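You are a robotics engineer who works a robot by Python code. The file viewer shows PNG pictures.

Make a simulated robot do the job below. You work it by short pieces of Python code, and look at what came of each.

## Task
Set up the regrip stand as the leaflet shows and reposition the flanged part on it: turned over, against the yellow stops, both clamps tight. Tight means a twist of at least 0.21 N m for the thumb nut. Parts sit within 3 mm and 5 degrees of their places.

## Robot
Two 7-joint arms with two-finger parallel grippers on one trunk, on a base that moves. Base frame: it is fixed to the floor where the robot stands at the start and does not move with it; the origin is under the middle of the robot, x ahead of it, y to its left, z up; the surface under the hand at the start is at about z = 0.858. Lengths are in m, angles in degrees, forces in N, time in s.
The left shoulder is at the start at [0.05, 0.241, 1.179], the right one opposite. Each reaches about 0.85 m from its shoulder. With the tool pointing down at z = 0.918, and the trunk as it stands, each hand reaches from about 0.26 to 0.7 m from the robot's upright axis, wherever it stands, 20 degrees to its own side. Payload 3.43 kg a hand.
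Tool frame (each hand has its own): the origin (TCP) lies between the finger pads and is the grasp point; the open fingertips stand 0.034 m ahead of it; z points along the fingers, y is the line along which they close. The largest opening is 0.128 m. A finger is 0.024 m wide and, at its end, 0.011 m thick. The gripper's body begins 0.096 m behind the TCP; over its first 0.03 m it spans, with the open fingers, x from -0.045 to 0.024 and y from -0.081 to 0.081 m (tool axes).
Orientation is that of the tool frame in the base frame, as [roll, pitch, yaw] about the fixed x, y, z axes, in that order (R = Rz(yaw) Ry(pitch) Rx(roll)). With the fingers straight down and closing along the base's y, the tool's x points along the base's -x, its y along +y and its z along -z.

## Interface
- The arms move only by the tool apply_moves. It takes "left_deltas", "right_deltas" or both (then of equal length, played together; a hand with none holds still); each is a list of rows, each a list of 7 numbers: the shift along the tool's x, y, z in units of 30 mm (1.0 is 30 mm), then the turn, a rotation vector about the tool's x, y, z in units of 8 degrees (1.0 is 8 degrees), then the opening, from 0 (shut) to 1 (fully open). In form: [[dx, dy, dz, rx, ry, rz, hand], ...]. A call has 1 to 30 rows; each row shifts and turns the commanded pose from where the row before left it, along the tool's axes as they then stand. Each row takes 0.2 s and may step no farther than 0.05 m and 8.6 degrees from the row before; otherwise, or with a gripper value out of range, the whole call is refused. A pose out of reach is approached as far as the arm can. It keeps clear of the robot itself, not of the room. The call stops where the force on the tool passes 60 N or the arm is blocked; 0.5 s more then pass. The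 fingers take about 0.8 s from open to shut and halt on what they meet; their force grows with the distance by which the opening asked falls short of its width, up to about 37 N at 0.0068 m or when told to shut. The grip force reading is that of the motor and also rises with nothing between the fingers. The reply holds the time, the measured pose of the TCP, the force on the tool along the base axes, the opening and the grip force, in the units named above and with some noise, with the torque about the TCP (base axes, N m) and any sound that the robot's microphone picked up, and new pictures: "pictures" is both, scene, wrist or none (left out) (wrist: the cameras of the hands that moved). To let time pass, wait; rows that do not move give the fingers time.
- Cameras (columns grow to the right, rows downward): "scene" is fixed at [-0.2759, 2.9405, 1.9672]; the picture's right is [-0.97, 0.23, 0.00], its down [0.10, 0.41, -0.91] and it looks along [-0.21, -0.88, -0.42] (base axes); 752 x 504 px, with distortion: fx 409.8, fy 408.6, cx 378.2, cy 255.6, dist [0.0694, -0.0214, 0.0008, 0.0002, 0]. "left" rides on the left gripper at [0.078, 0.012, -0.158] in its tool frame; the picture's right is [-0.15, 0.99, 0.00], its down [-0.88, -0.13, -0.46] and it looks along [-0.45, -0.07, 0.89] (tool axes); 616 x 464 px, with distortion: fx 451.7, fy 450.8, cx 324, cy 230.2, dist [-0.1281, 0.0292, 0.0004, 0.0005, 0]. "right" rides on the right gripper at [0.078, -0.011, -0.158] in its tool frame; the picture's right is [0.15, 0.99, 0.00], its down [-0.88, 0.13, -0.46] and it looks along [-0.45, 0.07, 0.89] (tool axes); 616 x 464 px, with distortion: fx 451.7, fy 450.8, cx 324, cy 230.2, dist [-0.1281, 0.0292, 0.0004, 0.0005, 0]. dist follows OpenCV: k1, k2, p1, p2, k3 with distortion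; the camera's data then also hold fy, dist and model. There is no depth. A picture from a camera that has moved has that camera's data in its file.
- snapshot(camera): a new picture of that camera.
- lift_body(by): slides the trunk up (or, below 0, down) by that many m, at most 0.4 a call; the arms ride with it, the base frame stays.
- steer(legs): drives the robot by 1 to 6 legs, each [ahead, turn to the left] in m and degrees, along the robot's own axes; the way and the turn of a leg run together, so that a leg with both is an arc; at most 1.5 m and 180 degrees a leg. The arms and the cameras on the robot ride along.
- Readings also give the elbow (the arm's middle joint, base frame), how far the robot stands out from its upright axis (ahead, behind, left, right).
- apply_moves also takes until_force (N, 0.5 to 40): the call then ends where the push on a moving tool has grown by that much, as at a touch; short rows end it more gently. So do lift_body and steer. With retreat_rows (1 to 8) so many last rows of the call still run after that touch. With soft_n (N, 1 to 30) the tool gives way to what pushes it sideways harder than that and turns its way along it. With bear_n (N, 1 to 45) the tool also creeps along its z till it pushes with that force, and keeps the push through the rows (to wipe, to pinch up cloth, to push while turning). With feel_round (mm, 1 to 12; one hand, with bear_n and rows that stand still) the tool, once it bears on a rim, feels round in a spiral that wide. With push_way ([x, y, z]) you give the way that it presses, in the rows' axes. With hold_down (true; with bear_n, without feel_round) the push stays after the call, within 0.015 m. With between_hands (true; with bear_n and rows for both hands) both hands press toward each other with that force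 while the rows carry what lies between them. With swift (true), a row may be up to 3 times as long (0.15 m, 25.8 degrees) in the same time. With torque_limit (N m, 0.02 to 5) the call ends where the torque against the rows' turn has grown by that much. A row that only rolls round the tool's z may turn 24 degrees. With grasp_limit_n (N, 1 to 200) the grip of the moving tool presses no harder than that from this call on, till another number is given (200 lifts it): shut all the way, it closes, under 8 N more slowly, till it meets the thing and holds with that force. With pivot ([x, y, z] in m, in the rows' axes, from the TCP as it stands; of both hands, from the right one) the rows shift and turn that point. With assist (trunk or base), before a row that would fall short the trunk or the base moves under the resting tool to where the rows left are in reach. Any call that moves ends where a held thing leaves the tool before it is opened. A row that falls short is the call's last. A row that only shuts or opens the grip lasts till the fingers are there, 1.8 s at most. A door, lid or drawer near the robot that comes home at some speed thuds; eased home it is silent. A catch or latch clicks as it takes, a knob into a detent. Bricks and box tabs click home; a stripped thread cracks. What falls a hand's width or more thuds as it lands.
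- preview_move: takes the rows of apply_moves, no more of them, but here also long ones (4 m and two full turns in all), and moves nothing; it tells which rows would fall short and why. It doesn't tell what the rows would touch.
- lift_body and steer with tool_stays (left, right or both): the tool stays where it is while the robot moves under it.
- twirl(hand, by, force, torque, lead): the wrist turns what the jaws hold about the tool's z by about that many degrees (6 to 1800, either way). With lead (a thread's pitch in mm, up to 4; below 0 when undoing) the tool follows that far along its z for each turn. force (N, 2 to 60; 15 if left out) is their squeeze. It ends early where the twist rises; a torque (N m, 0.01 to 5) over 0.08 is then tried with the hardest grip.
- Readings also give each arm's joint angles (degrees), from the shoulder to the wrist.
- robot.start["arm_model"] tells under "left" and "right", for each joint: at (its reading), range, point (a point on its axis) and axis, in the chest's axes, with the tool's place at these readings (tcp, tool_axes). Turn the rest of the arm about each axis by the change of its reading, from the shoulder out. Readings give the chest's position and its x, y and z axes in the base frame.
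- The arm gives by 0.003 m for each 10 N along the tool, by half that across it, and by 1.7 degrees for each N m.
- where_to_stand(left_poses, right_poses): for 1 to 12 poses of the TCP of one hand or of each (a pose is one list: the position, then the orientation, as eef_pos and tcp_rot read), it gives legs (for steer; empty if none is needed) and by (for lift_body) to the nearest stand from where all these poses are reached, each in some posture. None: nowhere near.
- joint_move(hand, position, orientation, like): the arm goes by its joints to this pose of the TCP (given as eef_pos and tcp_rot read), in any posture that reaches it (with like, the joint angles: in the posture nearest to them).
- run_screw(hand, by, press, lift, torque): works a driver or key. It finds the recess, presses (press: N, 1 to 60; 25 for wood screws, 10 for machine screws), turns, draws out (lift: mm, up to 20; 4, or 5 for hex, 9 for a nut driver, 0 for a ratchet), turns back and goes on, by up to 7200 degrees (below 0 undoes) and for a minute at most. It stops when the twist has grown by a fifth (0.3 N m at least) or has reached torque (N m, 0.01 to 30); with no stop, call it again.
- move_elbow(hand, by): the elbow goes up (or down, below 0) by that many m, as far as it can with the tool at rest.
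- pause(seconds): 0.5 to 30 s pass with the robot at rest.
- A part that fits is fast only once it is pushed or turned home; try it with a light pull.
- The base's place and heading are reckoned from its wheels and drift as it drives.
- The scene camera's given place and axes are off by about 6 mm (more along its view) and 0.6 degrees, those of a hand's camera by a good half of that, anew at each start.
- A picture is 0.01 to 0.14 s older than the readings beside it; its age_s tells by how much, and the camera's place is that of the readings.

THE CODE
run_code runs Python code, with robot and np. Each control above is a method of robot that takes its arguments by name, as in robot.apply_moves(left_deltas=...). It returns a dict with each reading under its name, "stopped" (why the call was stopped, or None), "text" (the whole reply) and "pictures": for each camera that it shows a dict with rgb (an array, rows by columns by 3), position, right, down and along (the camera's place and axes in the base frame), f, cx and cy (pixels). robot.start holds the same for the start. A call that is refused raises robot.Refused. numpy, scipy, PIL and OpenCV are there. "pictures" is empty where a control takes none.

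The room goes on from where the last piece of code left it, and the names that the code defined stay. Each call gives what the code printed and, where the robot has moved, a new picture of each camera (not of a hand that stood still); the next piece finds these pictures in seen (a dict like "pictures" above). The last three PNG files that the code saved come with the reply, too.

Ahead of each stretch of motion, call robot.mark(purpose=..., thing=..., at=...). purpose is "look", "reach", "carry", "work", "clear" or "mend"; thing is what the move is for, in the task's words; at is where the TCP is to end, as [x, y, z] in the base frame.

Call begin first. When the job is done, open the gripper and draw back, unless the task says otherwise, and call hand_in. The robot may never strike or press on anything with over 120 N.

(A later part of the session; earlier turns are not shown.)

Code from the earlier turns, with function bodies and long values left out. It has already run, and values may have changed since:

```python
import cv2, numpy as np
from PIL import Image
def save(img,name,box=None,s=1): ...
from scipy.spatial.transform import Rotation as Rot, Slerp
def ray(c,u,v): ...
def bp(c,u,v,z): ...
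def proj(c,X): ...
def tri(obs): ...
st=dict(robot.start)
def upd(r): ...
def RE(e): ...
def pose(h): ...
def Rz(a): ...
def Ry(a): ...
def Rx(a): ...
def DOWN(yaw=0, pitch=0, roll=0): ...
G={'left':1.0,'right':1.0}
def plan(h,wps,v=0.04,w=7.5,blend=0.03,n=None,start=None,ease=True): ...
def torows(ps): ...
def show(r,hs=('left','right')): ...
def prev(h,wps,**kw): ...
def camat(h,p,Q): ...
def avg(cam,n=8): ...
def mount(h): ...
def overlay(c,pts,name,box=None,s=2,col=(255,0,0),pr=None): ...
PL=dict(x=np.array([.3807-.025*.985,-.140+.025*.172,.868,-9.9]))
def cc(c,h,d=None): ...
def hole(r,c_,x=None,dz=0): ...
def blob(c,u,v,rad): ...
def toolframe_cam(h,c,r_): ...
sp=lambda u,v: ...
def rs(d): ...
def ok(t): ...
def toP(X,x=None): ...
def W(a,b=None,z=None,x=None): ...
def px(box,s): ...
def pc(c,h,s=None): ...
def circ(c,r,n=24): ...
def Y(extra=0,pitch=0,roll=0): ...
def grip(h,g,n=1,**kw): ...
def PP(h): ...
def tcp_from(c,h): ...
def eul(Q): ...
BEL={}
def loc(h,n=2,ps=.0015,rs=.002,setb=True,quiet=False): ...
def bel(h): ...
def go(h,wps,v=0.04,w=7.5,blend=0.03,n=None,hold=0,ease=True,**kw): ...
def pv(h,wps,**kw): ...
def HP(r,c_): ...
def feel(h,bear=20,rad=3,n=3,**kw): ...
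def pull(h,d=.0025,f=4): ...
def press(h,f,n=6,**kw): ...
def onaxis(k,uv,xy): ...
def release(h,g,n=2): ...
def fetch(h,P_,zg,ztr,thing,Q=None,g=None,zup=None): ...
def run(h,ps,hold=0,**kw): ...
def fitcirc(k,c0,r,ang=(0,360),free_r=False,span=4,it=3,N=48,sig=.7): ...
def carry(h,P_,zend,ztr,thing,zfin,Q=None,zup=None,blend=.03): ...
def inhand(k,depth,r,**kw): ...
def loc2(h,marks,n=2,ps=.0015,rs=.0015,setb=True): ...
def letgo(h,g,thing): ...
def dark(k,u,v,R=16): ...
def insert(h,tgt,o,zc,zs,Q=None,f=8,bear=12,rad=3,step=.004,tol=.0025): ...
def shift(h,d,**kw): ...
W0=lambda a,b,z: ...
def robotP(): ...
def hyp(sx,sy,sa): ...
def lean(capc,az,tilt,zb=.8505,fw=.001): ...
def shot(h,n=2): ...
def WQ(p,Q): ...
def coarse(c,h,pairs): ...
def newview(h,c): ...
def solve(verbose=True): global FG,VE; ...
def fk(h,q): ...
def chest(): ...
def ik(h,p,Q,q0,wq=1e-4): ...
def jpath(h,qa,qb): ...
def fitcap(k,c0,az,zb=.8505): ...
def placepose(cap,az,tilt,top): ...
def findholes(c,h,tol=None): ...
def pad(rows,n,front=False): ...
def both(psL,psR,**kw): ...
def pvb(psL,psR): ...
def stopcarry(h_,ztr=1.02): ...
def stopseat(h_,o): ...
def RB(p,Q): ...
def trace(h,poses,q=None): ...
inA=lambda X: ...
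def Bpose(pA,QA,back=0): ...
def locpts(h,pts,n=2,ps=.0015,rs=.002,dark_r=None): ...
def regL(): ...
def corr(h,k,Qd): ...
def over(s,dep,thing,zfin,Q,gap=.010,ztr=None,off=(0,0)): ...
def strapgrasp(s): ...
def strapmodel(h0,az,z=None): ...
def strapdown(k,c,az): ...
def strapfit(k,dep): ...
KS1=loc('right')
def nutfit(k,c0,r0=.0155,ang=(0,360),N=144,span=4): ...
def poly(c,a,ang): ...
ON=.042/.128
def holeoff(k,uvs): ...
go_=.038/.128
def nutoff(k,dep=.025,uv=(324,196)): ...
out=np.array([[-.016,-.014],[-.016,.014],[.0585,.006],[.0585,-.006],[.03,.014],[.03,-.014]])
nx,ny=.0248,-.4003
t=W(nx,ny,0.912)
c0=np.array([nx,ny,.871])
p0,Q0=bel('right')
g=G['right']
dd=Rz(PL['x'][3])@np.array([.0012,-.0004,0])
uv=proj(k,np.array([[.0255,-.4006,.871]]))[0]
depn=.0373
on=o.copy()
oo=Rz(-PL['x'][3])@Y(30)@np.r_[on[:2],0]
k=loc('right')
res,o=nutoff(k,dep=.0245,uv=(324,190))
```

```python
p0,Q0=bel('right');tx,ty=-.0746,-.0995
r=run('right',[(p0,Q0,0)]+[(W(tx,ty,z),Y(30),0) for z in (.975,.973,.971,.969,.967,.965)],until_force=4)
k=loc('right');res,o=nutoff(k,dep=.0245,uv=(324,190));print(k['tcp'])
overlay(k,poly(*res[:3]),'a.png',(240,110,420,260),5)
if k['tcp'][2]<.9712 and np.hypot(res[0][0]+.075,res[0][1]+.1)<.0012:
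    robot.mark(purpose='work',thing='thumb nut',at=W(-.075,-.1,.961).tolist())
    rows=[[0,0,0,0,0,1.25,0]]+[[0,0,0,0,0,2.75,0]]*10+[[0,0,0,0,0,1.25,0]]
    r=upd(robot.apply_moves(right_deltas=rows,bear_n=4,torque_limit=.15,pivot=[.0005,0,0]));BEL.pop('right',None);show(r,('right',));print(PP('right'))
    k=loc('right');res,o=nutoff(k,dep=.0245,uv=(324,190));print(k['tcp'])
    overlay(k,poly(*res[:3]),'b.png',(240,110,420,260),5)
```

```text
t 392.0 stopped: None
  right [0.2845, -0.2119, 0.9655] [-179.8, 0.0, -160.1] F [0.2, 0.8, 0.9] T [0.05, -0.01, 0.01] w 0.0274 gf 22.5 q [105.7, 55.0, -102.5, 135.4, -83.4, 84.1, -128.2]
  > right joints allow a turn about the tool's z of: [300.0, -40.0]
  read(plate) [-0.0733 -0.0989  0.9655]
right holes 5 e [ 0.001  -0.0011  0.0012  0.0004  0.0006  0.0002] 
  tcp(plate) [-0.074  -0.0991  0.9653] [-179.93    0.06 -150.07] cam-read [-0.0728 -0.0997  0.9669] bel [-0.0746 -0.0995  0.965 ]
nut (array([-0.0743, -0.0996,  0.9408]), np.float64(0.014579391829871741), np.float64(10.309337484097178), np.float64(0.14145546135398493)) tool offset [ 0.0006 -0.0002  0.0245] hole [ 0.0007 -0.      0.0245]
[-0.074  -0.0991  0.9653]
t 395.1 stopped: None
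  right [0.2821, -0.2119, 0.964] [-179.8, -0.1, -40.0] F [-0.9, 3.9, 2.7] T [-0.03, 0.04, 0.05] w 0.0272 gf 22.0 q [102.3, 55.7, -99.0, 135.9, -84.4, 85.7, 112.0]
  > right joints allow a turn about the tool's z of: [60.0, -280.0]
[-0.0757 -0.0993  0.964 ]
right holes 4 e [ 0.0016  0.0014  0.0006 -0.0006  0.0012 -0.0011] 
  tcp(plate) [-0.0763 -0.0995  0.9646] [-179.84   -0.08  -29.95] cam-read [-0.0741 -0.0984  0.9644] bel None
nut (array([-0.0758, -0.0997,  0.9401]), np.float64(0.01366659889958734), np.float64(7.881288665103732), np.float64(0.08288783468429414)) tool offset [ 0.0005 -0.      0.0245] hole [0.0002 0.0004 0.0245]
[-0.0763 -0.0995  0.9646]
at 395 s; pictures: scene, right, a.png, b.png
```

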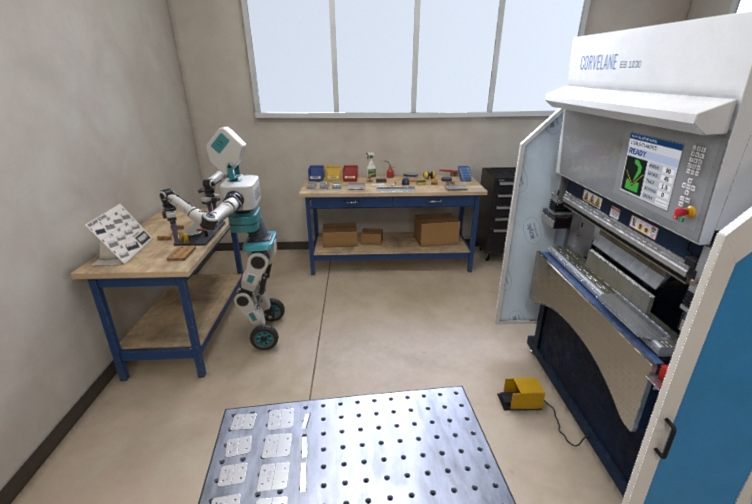

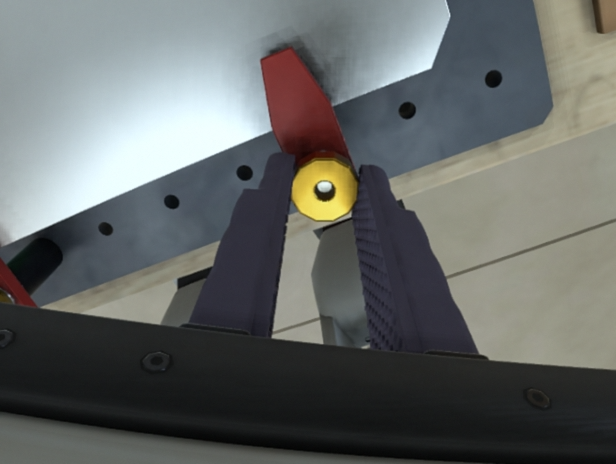

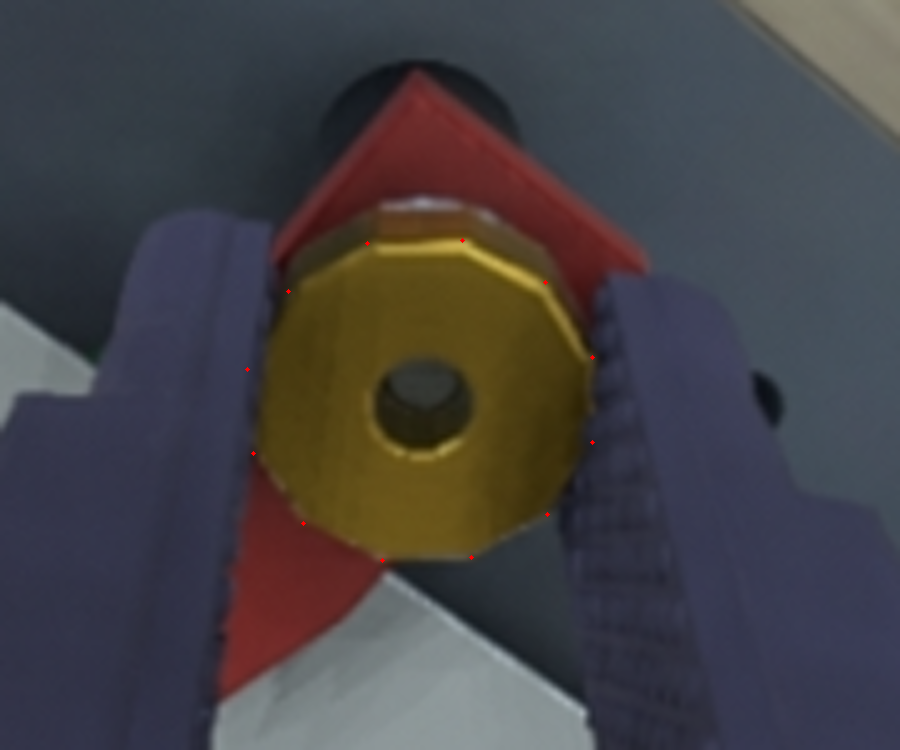

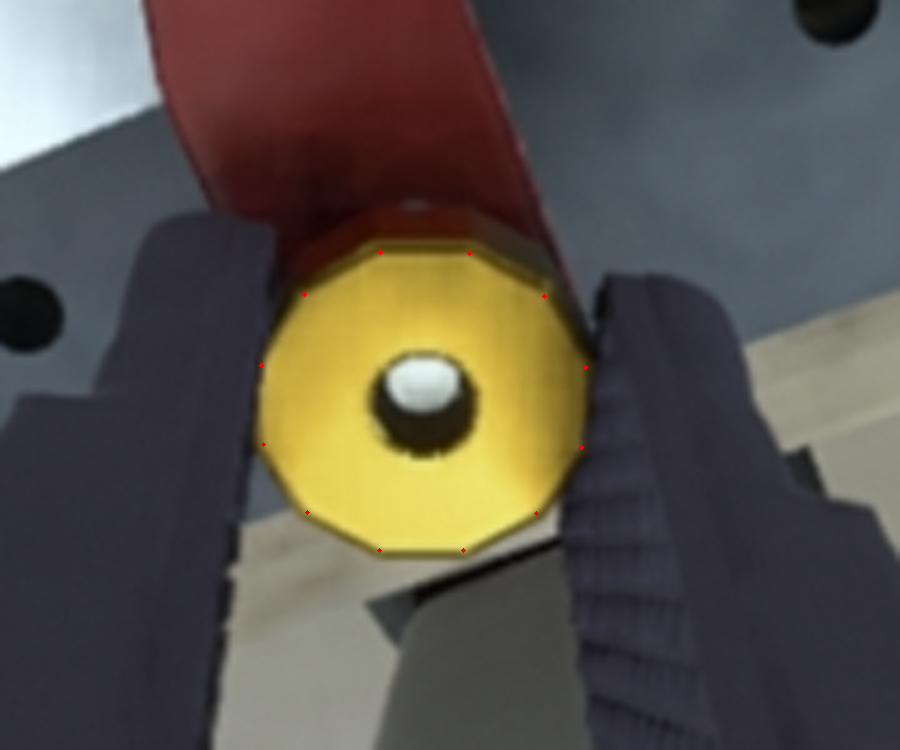

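```python
kk1=k
rows=[[0,0,0,0,0,0,go_]]+[[0,0,0,0,0,-1.25,go_]]+[[0,0,0,0,0,-2.75,go_]]*10+[[0,0,0,0,0,-1.25,go_]]
r=upd(robot.apply_moves(right_deltas=rows,grasp_limit_n=200));G['right']=go_;BEL.pop('right',None);show(r,('right',));print(PP('right'))
k=loc('right');print(k['tcp']);o=k['Q'].T@(np.array([-.075,-.1,k['tcp'][2]-.0245])-k['tcp']);print('stud in tool',o)
res,o2=nutoff(k,dep=.0245,uv=proj(k,np.array([[-.075,-.1,k['tcp'][2]-.0245]]))[0])
overlay(k,poly(*res[:3]),'a.png',(240,110,420,260),5)
```

```text
t 399.0 stopped: None
  right [0.2808, -0.2133, 0.9632] [180.0, 0.2, -159.8] F [-0.9, 1.2, 1.0] T [0.01, 0.0, 0.02] w 0.0379 gf 0.1 q [96.4, 56.2, -93.4, 135.9, -86.3, 88.6, -128.2]
  > right joints allow a turn about the tool's z of: [300.0, -40.0]
[-0.0767 -0.1009  0.9632]
right holes 4 e [ 0.0013 -0.0002 -0.0005 -0.0001  0.0012 -0.0003] 
  tcp(plate) [-0.0755 -0.1005  0.9627] [ 179.79    0.17 -149.6 ] cam-read [-0.0743 -0.1014  0.9623] bel None
[-0.0755 -0.1005  0.9627]
stud in tool [-0.0006  0.      0.0245]
nut (array([-0.0737, -0.0991,  0.9382]), np.float64(0.014635843002257055), np.float64(10.557349541138855), np.float64(0.10051446036314464)) tool offset [-0.0022  0.0002  0.0245] hole [-0.0021  0.0002  0.0245]
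at 399 s; pictures: scene, right, a.png
```

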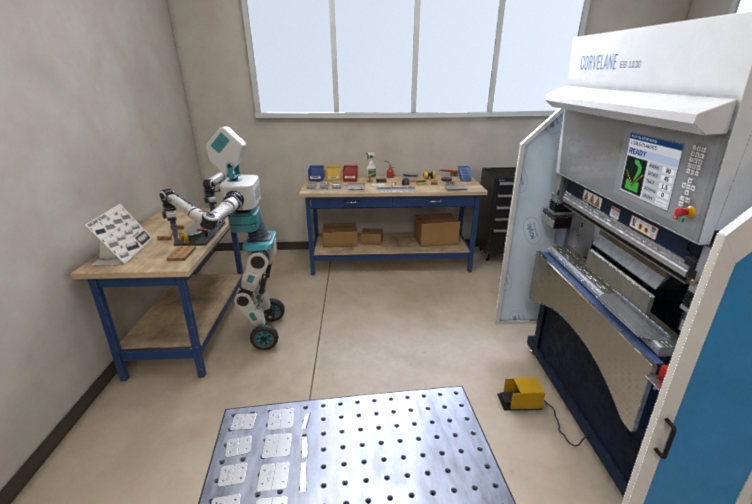

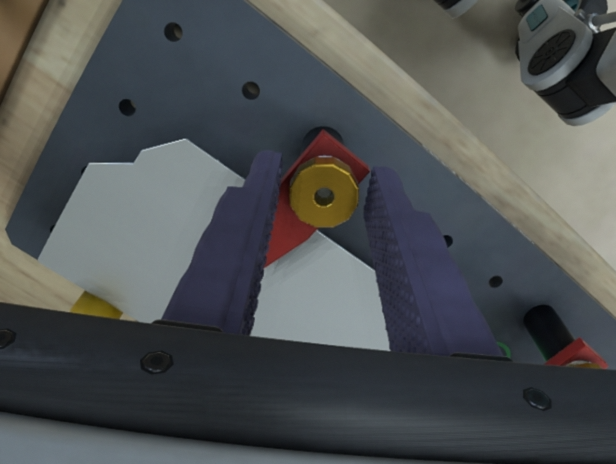

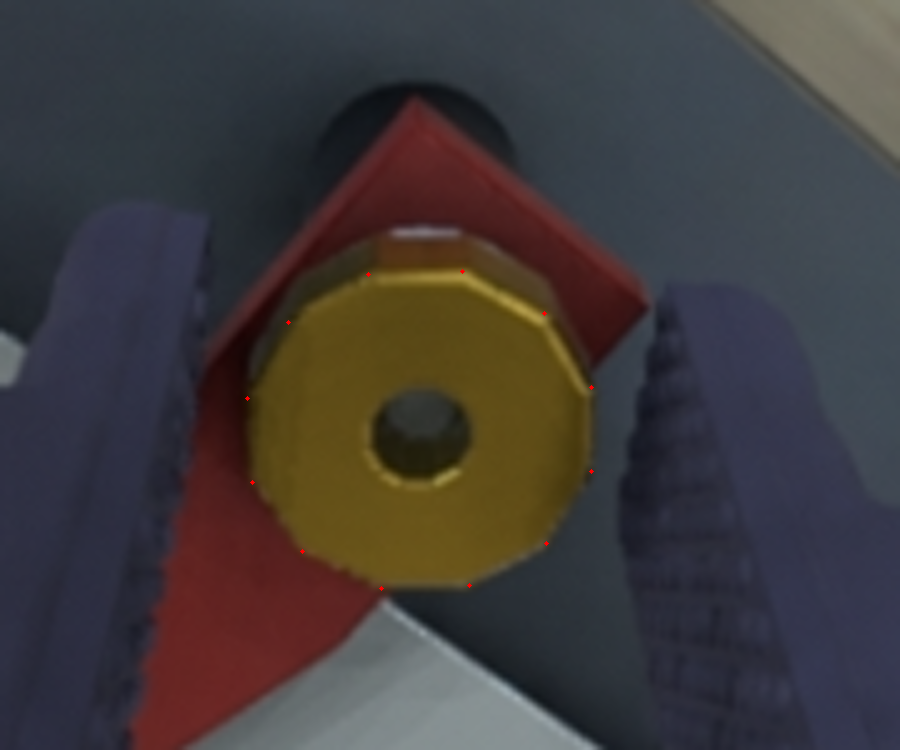

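```python
r=upd(robot.apply_moves(right_deltas=[[-.001/.03,.0001/.03,0,0,0,0,go_]]))
r=upd(robot.twirl(hand='right',by=1080,force=20,torque=.32,lead=1.25));BEL.pop('right',None);print(r['text']);print(PP('right'))
k=loc('right');print(k['tcp'])
overlay(k,[[x-.075,y-.1,.922] for x,y in out],'a.png',(180,20,480,320),3,col=(0,255,0))
```

```text
t: 461.1
left_eef_pos: [0.4031, 0.394, 1.0604]
left_tcp_rot: [-179.8, 0.3, -166.8]
left_force: [-0.6, -0.3, -0.4]
left_mean force: [0.1, 0.08, 0.0]
left_ft_torque: [-0.01, 0.01, 0.01]
left_grip_width: 0.1276
left_finger_force: 0.1
left_joint angles: [59.4, 81.5, -35.4, 113.3, 95.8, -113.6, 51.6]
left_elbow: [0.1789, 0.5476, 1.1703]
right_eef_pos: [0.2824, -0.2126, 0.959]
right_tcp_rot: [179.3, -0.6, 19.8]
right_force: [-0.4, 0.2, -1.0]
right_mean force: [-0.03, -0.37, -0.05]
right_ft_torque: [0.0, 0.01, 0.0]
right_grip_width: 0.0451
right_finger_force: 0.1
right_joint angles: [62.7, 50.6, -58.0, 136.4, -95.7, 109.4, 52.6]
right_elbow: [0.1781, -0.4788, 1.0991]
trunk travel left (down, up): [-0.356, 0.045]
robot x, y, heading: [-0.0061, 0.0229, -7.7]
stands out: [0.401, 0.28, 0.61, 0.539]
chest position: [-0.0034, 0.0219, 1.1863]
chest axes: [[0.9914, -0.131, 0.0], [0.131, 0.9914, 0.0], [0.0, 0.0, 1.0]]
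fingers rolled: 1080.0
strokes: 7
[-0.0752 -0.1     0.959 ]
right holes 2 e [0. 0. 0. 0. 0. 0.] 
  tcp(plate) [-0.074  -0.0989  0.9599] [179.24  -0.55  29.88] cam-read [-0.074  -0.0989  0.9599] bel None
[-0.074  -0.0989  0.9599]
at 461 s; pictures: scene, right, a.png
```

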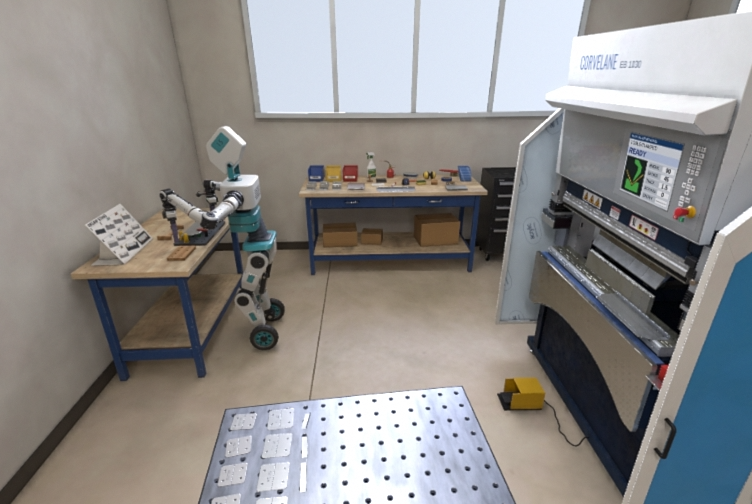

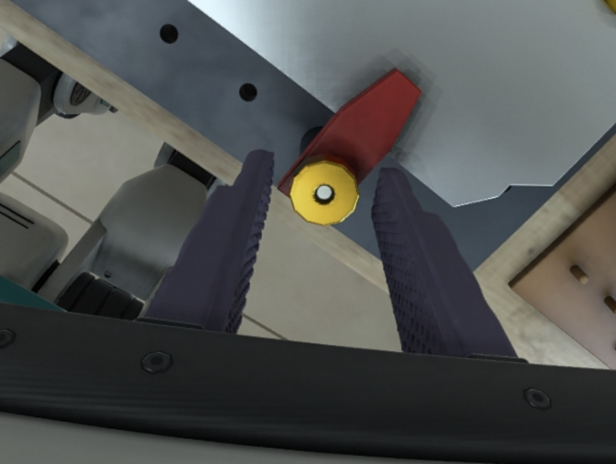

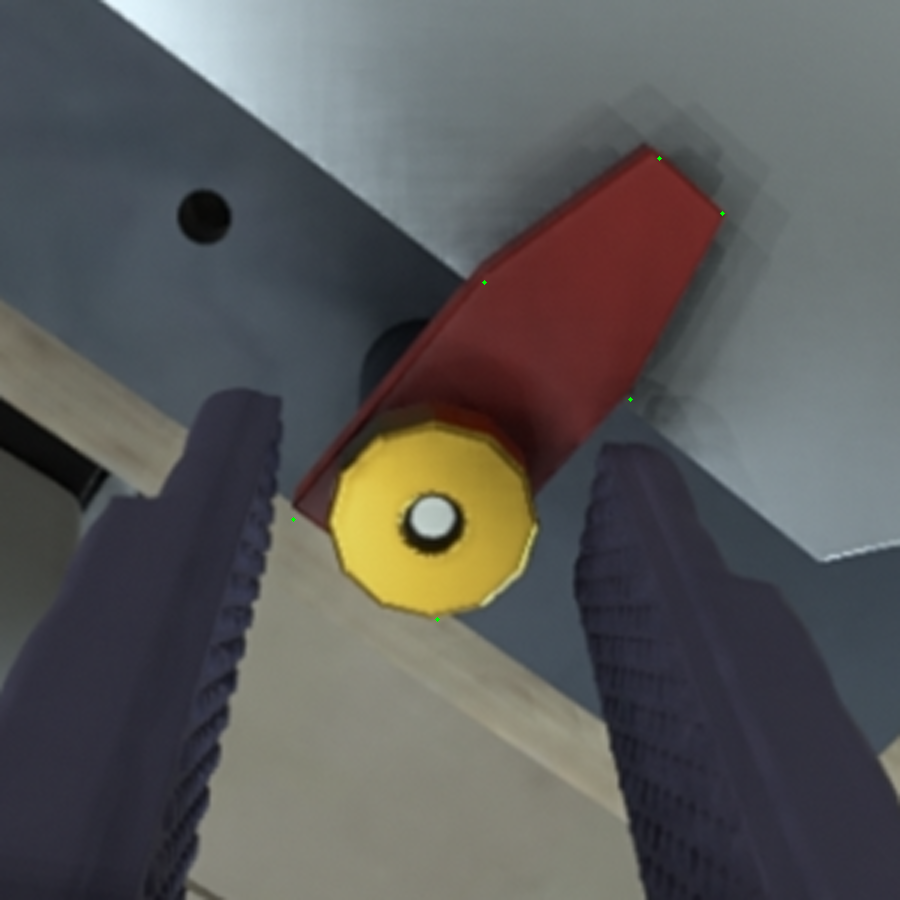

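```python
KR1=k
res,o=nutoff(k,dep=.024,uv=(324,194))
p0,Q0=pose('right');G['right']=st['right_grip_width']/.128
rv=np.degrees(Rot.from_matrix(Q0.T@Y(-150.2)).as_rotvec());print(rv)
r=upd(robot.apply_moves(right_deltas=[[-.0006/.03,0,-.0008/.03,rv[0]/8,rv[1]/8,0,G['right']]]));print(PP('right'),st['right_tcp_rot'])
r=upd(robot.twirl(hand='right',by=720,force=20,torque=.32,lead=1.25));BEL.pop('right',None);print(r['text']);print(PP('right'))
k=loc('right');print(k['tcp']);KR2=k
overlay(k,[[x-.075,y-.1,.922] for x,y in out],'a.png',(180,20,480,320),3,col=(0,255,0))
```

```text
nut (array([-0.0744, -0.0994,  0.9359]), np.float64(0.013697771039615909), np.float64(-7.887636659677575), np.float64(0.10775252716859351)) tool offset [-0.0009 -0.0001  0.024 ] hole [-0.0014 -0.0001  0.024 ]
[ 0.6997 -0.6004  0.0592]
[-0.0749 -0.0995  0.9615] [-179.8, -0.1, 19.8]
t: 485.3
left_eef_pos: [0.4031, 0.3939, 1.0604]
left_tcp_rot: [-179.8, 0.3, -166.8]
left_force: [0.1, -0.8, -0.8]
left_mean force: [-0.11, -0.04, -0.13]
left_ft_torque: [0.02, -0.03, 0.0]
left_grip_width: 0.1276
left_finger_force: 0.1
left_joint angles: [59.8, 81.3, -35.3, 113.1, 95.9, -114.2, 51.7]
left_elbow: [0.1756, 0.548, 1.168]
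right_eef_pos: [0.2822, -0.2131, 0.9618]
right_tcp_rot: [-179.9, -0.1, 85.5]
right_force: [-0.1, -0.5, 0.1]
right_mean force: [0.14, -0.17, -0.01]
right_ft_torque: [0.03, 0.02, 0.01]
right_grip_width: 0.0425
right_finger_force: 0.1
right_joint angles: [63.8, 51.0, -58.3, 135.6, -93.9, 108.8, -13.6]
right_elbow: [0.1751, -0.4729, 1.1026]
trunk travel left (down, up): [-0.355, 0.046]
robot x, y, heading: [-0.0061, 0.0229, -7.7]
stands out: [0.401, 0.28, 0.61, 0.54]
chest position: [-0.0024, 0.0209, 1.1846]
chest axes: [[0.9914, -0.131, 0.0], [0.131, 0.9914, 0.0], [0.0, 0.0, 1.0]]
fingers rolled: 167.0
strokes: 4
stopped: the twist at the wrist rose to the torque asked for
[-0.0753 -0.1005  0.9618]
right holes 2 e [0. 0. 0. 0. 0. 0.] 
  tcp(plate) [-0.0754 -0.0998  0.9596] [-179.89   -0.05   95.67] cam-read [-0.0754 -0.0998  0.9596] bel None
[-0.0754 -0.0998  0.9596]
at 485 s; pictures: scene, right, a.png
```

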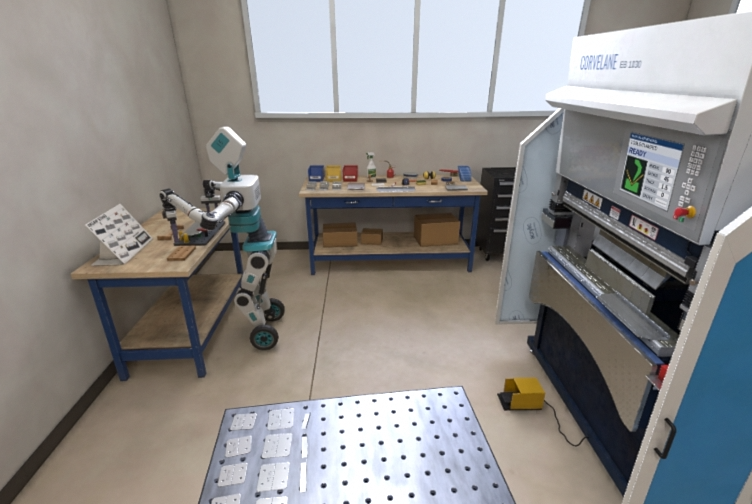

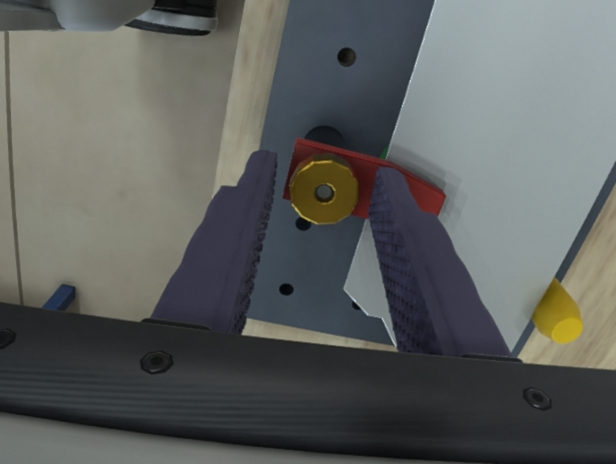

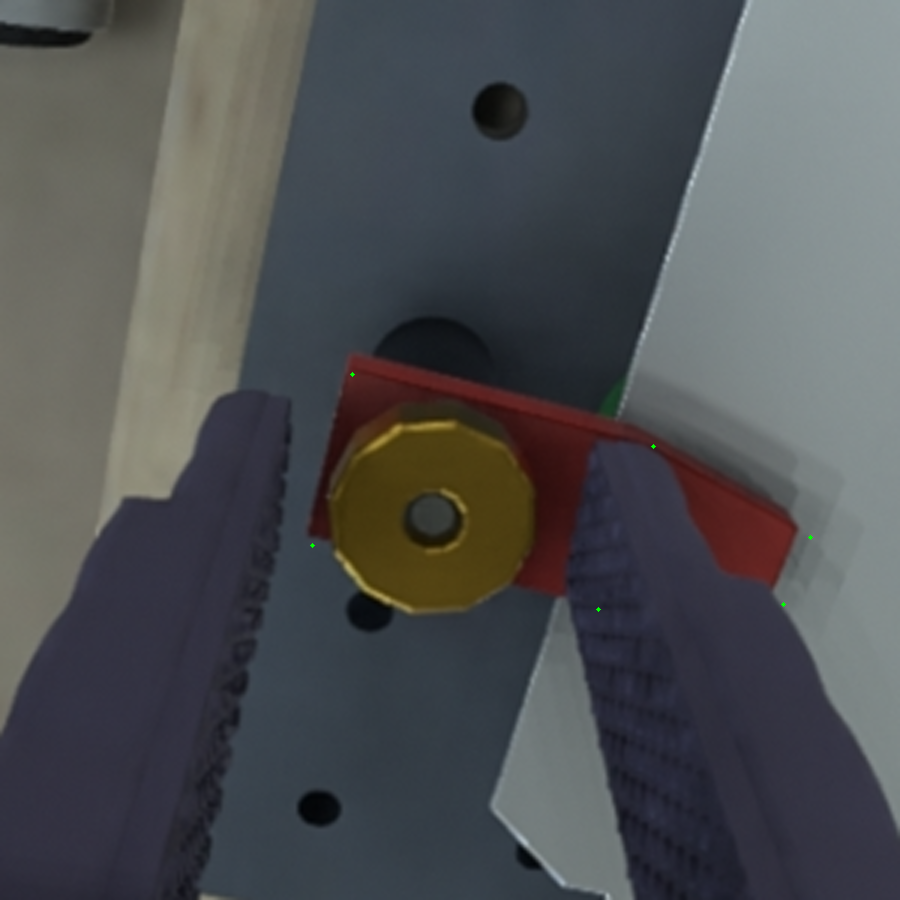

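```python
G['right']=st['right_grip_width']/.128
Qv=Y(70)@Ry(-45)
print(Qv[:,2])
pT=W(-.115,.015,1.005)
p0,Q0=bel('right')
wps=[(np.r_[p0[:2],1.01],None,None),(W(-.095,-.06,1.02),Y(10)@Ry(-15),.6),(pT,Qv,.7)]
pv('right',wps)
Qp=Rz(-PL['x'][3])@Qv;cam=toP(pT)+Qp@[.078,-.011,-.158];v=np.array([-.075,.1,.92])-cam;vt=Qp.T@v
print(cam,np.linalg.norm(v),'elev',np.degrees(np.arcsin(-v[2]/np.linalg.norm(v))),'px',324+451*(vt@[.15,.99,0])/(vt@[-.45,.07,.89]),230+451*(vt@[-.88,.13,-.46])/(vt@[-.45,.07,.89]))
```

```text
[ 0.3542  0.612  -0.7071]
[-0.1617 -0.1456  1.0616] 0.29643310551139834 elev 28.527031327999033 px 308.2712273023374 142.4732187931076
at 485 s; pictures: scene
```

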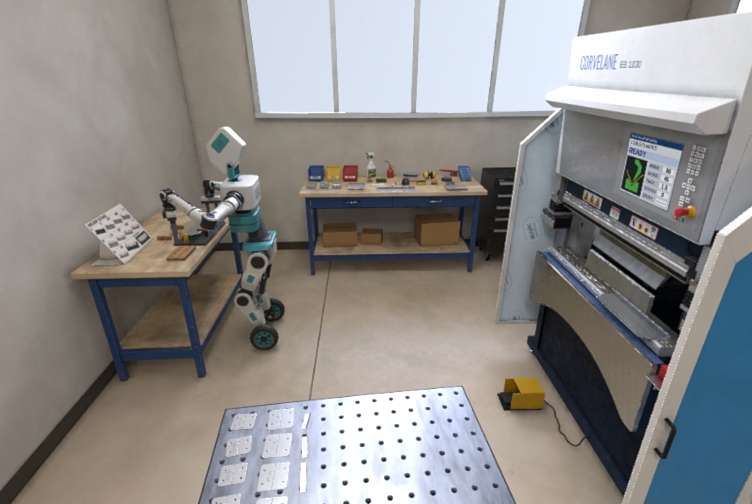

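```python
print(pv('right',wps))
ps=plan('right',wps,start=bel('right'));print(len(ps))
```

```text
right hand would fall short: row 13, 14, 15, 16, 17, 18, 19, 20, 21, 22, 23, 24 (row 13: joint 4 at its end (1 is at the shoulder); short by 0.004 m and 6.0 degrees; the last pose is in reach with the trunk moved by -0.2 m; with assist the robot looks for a place from which the rows are in reach)
26
at 485 s; pictures: scene
```

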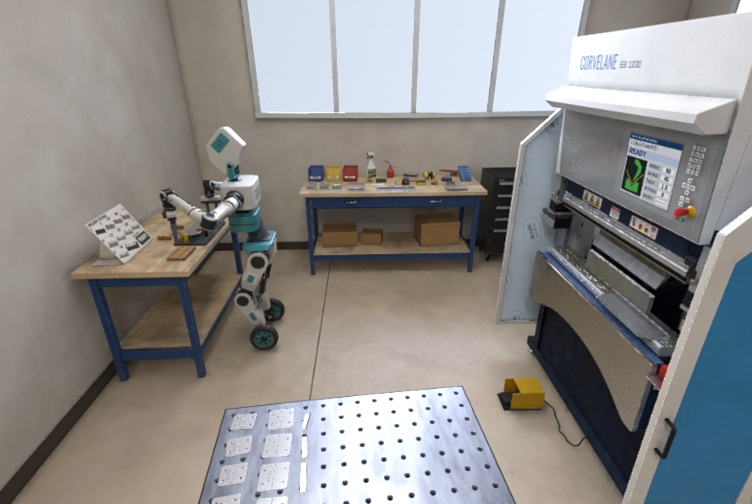

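```python
for yaw,pit,x_ in ((90,45,-.085),(100,45,-.065),(90,40,-.08),(110,45,-.05)):
    Qv=Y(yaw)@Ry(-pit);pT=W(x_,.025,1.005)
    wps=[(np.r_[p0[:2],1.01],None,None),(W(-.06,-.04,1.02),Y(30),.6),(pT,Qv,.7)]
    print(yaw,pit,len(plan('right',wps,w=8.2,start=bel('right'))),pv('right',wps,w=8.2))
    Qp=Rz(-PL['x'][3])@Qv;cam=toP(pT)+Qp@[.078,-.011,-.158];v=np.array([-.075,.1,.92])-cam;vt=Qp.T@v
    print('  ',cam,np.linalg.norm(v),'elev',np.degrees(np.arcsin(-v[2]/np.linalg.norm(v))),'px',324+451*(vt@[.15,.99,0])/(vt@[-.45,.07,.89]),230+451*(vt@[-.88,.13,-.46])/(vt@[-.45,.07,.89]))
```

```text
90 45 27 right hand would fall short: row 24, 25 (row 24: joint 7 at its end (1 is at the shoulder); short by 0.006 m and 8.0 degrees; another posture of the arm reaches the last pose; with assist the robot looks for a place from which the rows are in reach)
   [-0.074  -0.1419  1.0616] 0.28026279146212185 elev 30.33983998444264 px 308.0766488750708 127.3977589929693
100 45 28 right hand would fall short: row 23, 24, 25, 26 (row 23: joint 7 at its end (1 is at the shoulder); short by 0.004 m and 5.0 degrees; another posture of the arm reaches the last pose; with assist the robot looks for a place from which the rows are in reach)
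   [-0.0252 -0.1374  1.0616] 0.28088546238406764 elev 30.26552859405307 px 319.1398215240498 129.53795483342893
90 40 27 right hand would fall short: row 24, 25 (row 24: joint 7 at its end (1 is at the shoulder); short by 0.006 m and 7.0 degrees; another posture of the arm reaches the last pose; with assist the robot looks for a place from which the rows are in reach)
   [-0.069  -0.1363  1.0759] 0.2831666936131353 elev 33.40479351480133 px 313.9797263146904 144.24550106099798
110 45 29 right hand would fall short: row 23, 24, 25, 26, 27 (row 23: joint 7 at its end (1 is at the shoulder); short by 0.006 m and 7.0 degrees; another posture of the arm reaches the last pose; with assist the robot looks for a place from which the rows are in reach)
   [ 0.0174 -0.1281  1.0616] 0.2838818578065303 elev 29.91325217870782 px 320.2412706079176 132.60906873126902
at 485 s; pictures: scene
```

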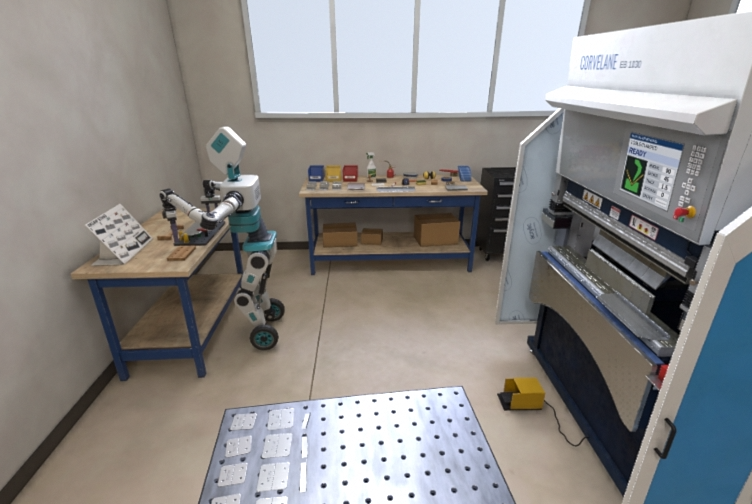

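```python
Rp=Rz(PL['x'][3])
for yaw,tilt,x_,y_ in ((0,45,-.03,.0),(30,45,-.05,.0),(50,45,-.06,.01),(0,55,-.02,.02),(30,55,-.04,.02),(-30,55,-.02,.0)):
    Qv=Rp@Rx(tilt)@Rp.T@Y(yaw);pT=W(x_,y_,1.01)
    wps=[(np.r_[p0[:2],1.01],None,None),(pT,Qv,.6)]
    print(yaw,tilt,len(plan('right',wps,w=8.2,start=bel('right'))),pv('right',wps,w=8.2))
    Qp=Rz(-PL['x'][3])@Qv;cam=toP(pT)+Qp@[.078,-.011,-.158];v=np.array([-.075,.1,.92])-cam;vt=Qp.T@v
    print('  ',cam,np.linalg.norm(v),'elev',np.degrees(np.arcsin(-v[2]/np.linalg.norm(v))),'px',324+451*(vt@[.15,.99,0])/(vt@[-.45,.07,.89]),230+451*(vt@[-.88,.13,-.46])/(vt@[-.45,.07,.89]))
```

```text
0 45 15 every row is in reach
   [-0.108  -0.1195  1.1139] 0.2947613520024315 elev 41.14538375060619 px 345.12182007578593 61.72887650003648
30 45 19 every row is in reach
   [-0.112  -0.146   1.0874] 0.2998874076930533 elev 33.93427597431361 px 355.7256262836644 108.47379729088333
50 45 21 right hand would fall short: row 8, 9, 10, 12 (row 8: joint 4 at its end (1 is at the shoulder); short by 0.005 m and 7.0 degrees; another posture of the arm reaches the last pose; with assist the robot looks for a place from which the rows are in reach)
   [-0.1017 -0.149   1.0745] 0.2942157463043975 elev 31.6703536311298 px 342.9265628278609 122.62142657411309
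0 55 16 every row is in reach
   [-0.098  -0.1157  1.0916] 0.27662655514200923 elev 38.34410652546718 px 288.2847716141755 37.357712849645594
30 55 19 right hand would fall short: row 8, 10 (row 8: joint 4 at its end (1 is at the shoulder); short by 0.007 m and 8.0 degrees; another posture of the arm reaches the last pose; with assist the robot looks for a place from which the rows are in reach)
   [-0.102  -0.1373  1.0609] 0.2772534427427084 elev 30.537882629643384 px 322.7572649477117 63.23863052540452
-30 55 13 every row is in reach
   [-0.093  -0.1125  1.1248] 0.29567035137934367 elev 43.83285025162741 px 264.6435348251506 58.95674206187306
at 485 s; pictures: scene
```

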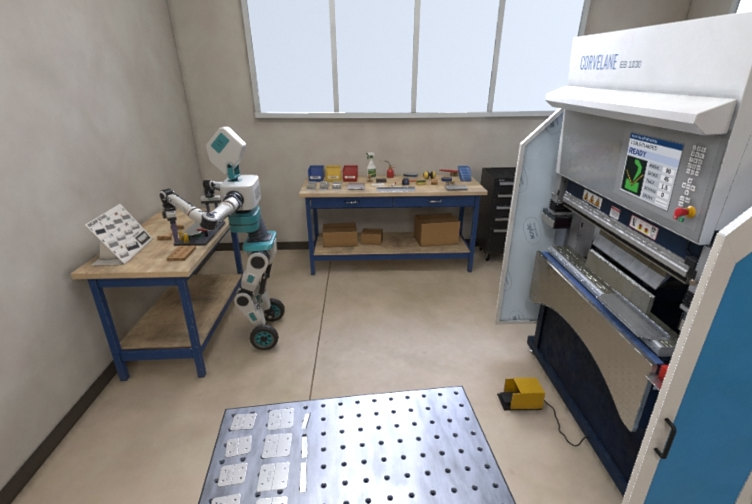

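```python
Qv=Rp@Rx(50)@Rp.T@Y(35);pT=W(-.045,.03,1.005)
wps=[(np.r_[p0[:2],1.01],None,None),(W(-.05,-.03,1.02),Rp@Rx(15)@Rp.T@Y(-5),.5),(pT,Qv,.5)]
t_=pv('right',wps,w=8.2);print(t_)
if 'every row' in t_:
    robot.mark(purpose='look',thing='left clamp',at=pT.tolist())
    r=go('right',wps,w=8.2)
    k=loc('right',n=6);KV=k
    uv=proj(k,np.array([[-.075,.1,.915]]))[0].astype(int);print(uv,k['position'])
    b=(max(uv[0]-90,0),max(uv[1]-70,0),uv[0]+90,uv[1]+90)
    im_=np.clip(255*(k['rgb']/255.)**.7,0,255).astype(np.uint8);save(im_,'a.png',b,6)
```

```text
every row is in reach
t 489.7 stopped: None
  right [0.3357, -0.0893, 1.0055] [135.7, 26.1, -166.0] F [0.7, -0.6, 0.0] T [-0.02, 0.03, 0.01] w 0.0638 gf 0.2 q [50.8, 58.9, -51.4, 130.3, -81.3, 59.3, -152.3]
  > right joints allow a turn about the tool's z of: [330.0, -20.0]
  read(plate) [-0.0443  0.0308  1.0055]
right holes 0 e [0. 0. 0. 0. 0. 0.] 
  tcp(plate) [-0.0428  0.0293  1.007 ] [ 135.81   26.13 -156.04] cam-read [-0.0428  0.0293  1.007 ] bel [-0.045  0.03   1.005]
[330  66] [-0.0961 -0.1215  1.0664]
at 490 s; pictures: scene, right, a.png
```

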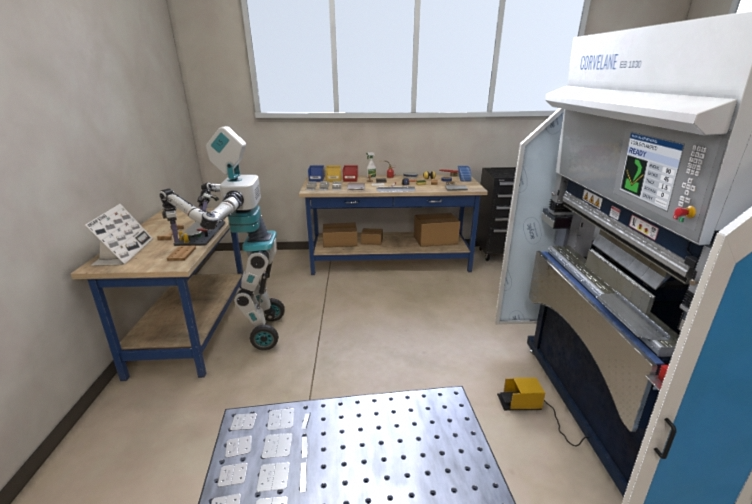

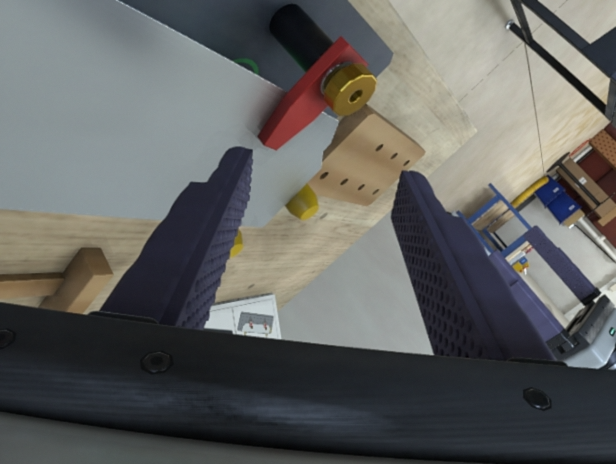

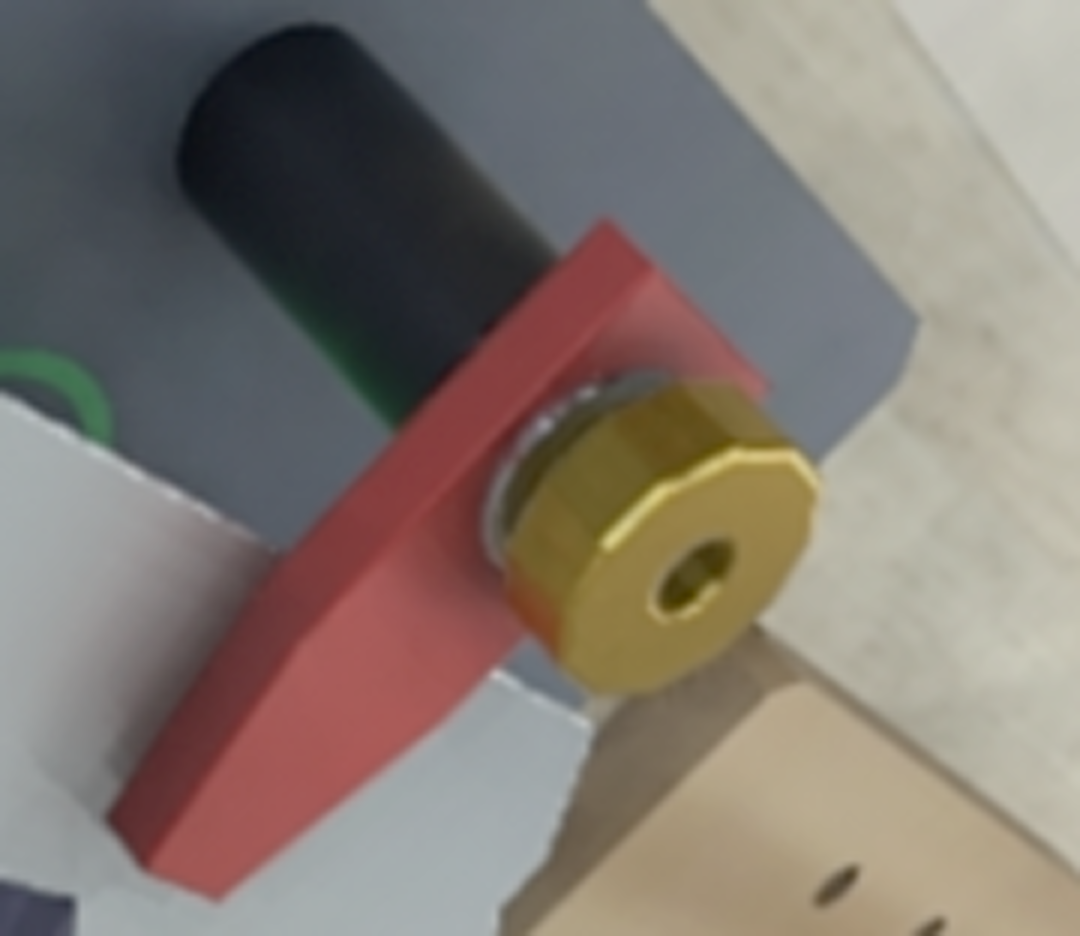

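```python
k=KV
# upright virtual view of the left clamp
def virt(k,ctr,half=.045,s=12000,gam=.7):
    v=np.array(ctr)-k['position'];v/=np.linalg.norm(v);rt=np.cross(v,[0,0,1]);rt/=np.linalg.norm(rt);up=np.cross(rt,v)
    n=int(2*half*s);a=(np.arange(n)-n/2)/s
    P=np.array(ctr)+a[None,:,None]*rt-a[:,None,None]*up
    uv=proj(k,P.reshape(-1,3)).reshape(n,n,2).astype(np.float32)
    im=cv2.remap(k['rgb'],uv[...,0],uv[...,1],cv2.INTER_CUBIC);im=np.clip(255*(im/255.)**gam,0,255).astype(np.uint8)
    def f(X):
        d=np.array(X)-k['position'];t=((np.array(ctr)-k['position'])@v)/(d@v);Q=k['position']+d*t[:,None]-ctr
        return np.stack([n/2+Q@rt*s,n/2-Q@up*s],1)
    return im,f
im_,f_=virt(k,[-.065,.1,.912])
Image.fromarray(im_).save('a.png')
im2=im_.copy()
def dots(im,P,col):
    for u,v in f_(np.array(P)):cv2.circle(im,(int(round(u)),int(round(v))),2,col,-1)
dots(im2,circ([-.075,.1,.868],.012,36),(0,255,0))
dots(im2,[[x-.075,y+.1,z] for x,y in out for z in (.912,.920)],(0,255,0))
dots(im2,circ([-.075,.1,.922],.012,36),(0,0,255))
dots(im2,circ([-.075,.1,.938],.015,36),(255,0,0))
Image.fromarray(im2).save('b.png')
```

```text
at 490 s; pictures: a.png, b.png
```

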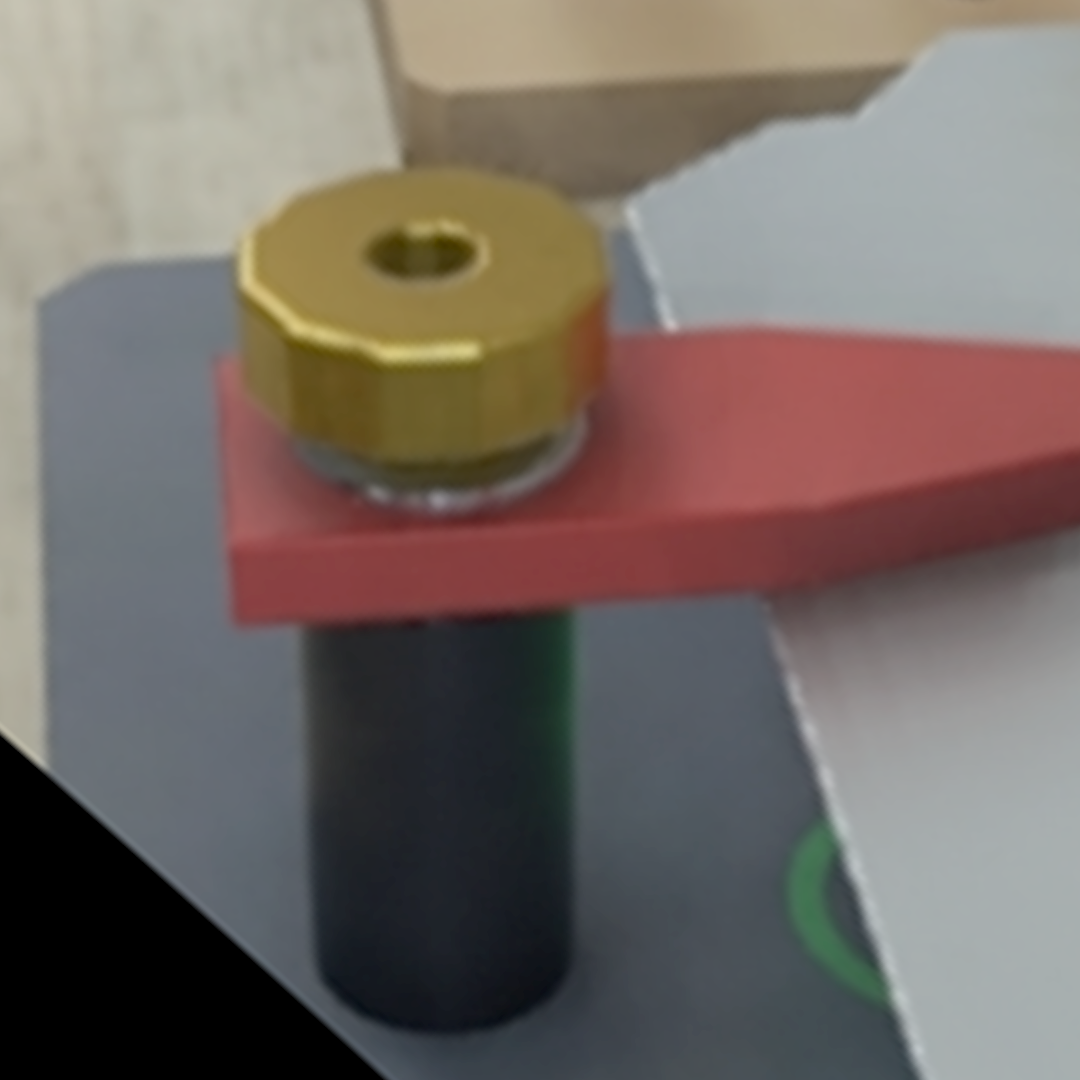

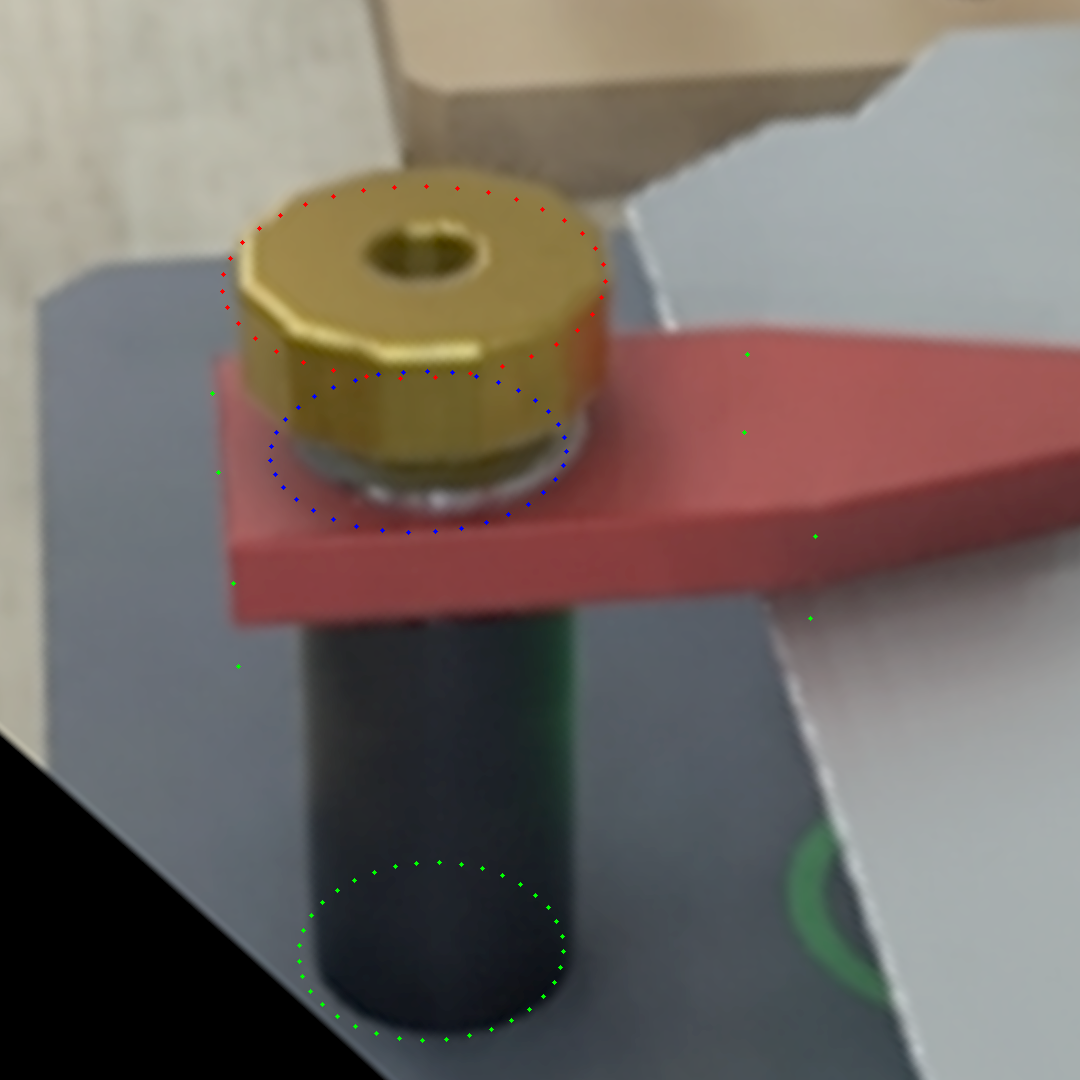

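```python
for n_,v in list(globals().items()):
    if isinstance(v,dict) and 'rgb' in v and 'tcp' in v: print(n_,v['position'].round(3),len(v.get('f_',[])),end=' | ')
nm=['KS1','KS','k5','KP0','KP1','kR','kL','kR2','KB2','KA2','kv','K6']
th_=[cv2.putText(cv2.resize(globals()[n_]['rgb'],(308,232)),n_,(5,20),0,.7,(255,255,0),2) for n_ in nm]
Image.fromarray(np.vstack([np.hstack(th_[i:i+4]) for i in (0,4,8)])).save('a.png')
save(KS1['rgb'],'b.png',None,2)
```

```text
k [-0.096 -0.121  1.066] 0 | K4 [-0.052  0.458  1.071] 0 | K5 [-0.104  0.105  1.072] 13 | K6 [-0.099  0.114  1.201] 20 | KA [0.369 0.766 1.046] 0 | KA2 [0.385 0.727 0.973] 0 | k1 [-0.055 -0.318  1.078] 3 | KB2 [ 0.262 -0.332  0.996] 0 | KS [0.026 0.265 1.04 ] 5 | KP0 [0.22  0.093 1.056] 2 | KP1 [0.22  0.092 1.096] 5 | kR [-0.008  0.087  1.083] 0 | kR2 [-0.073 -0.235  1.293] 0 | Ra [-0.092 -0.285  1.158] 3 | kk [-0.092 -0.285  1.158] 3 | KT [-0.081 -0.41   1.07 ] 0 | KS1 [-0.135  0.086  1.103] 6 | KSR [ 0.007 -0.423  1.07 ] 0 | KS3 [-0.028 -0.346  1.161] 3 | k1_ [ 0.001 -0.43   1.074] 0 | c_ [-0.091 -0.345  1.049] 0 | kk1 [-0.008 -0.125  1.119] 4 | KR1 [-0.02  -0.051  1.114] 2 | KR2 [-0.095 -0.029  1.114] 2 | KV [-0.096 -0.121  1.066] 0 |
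at 490 s; pictures: a.png, b.png
```

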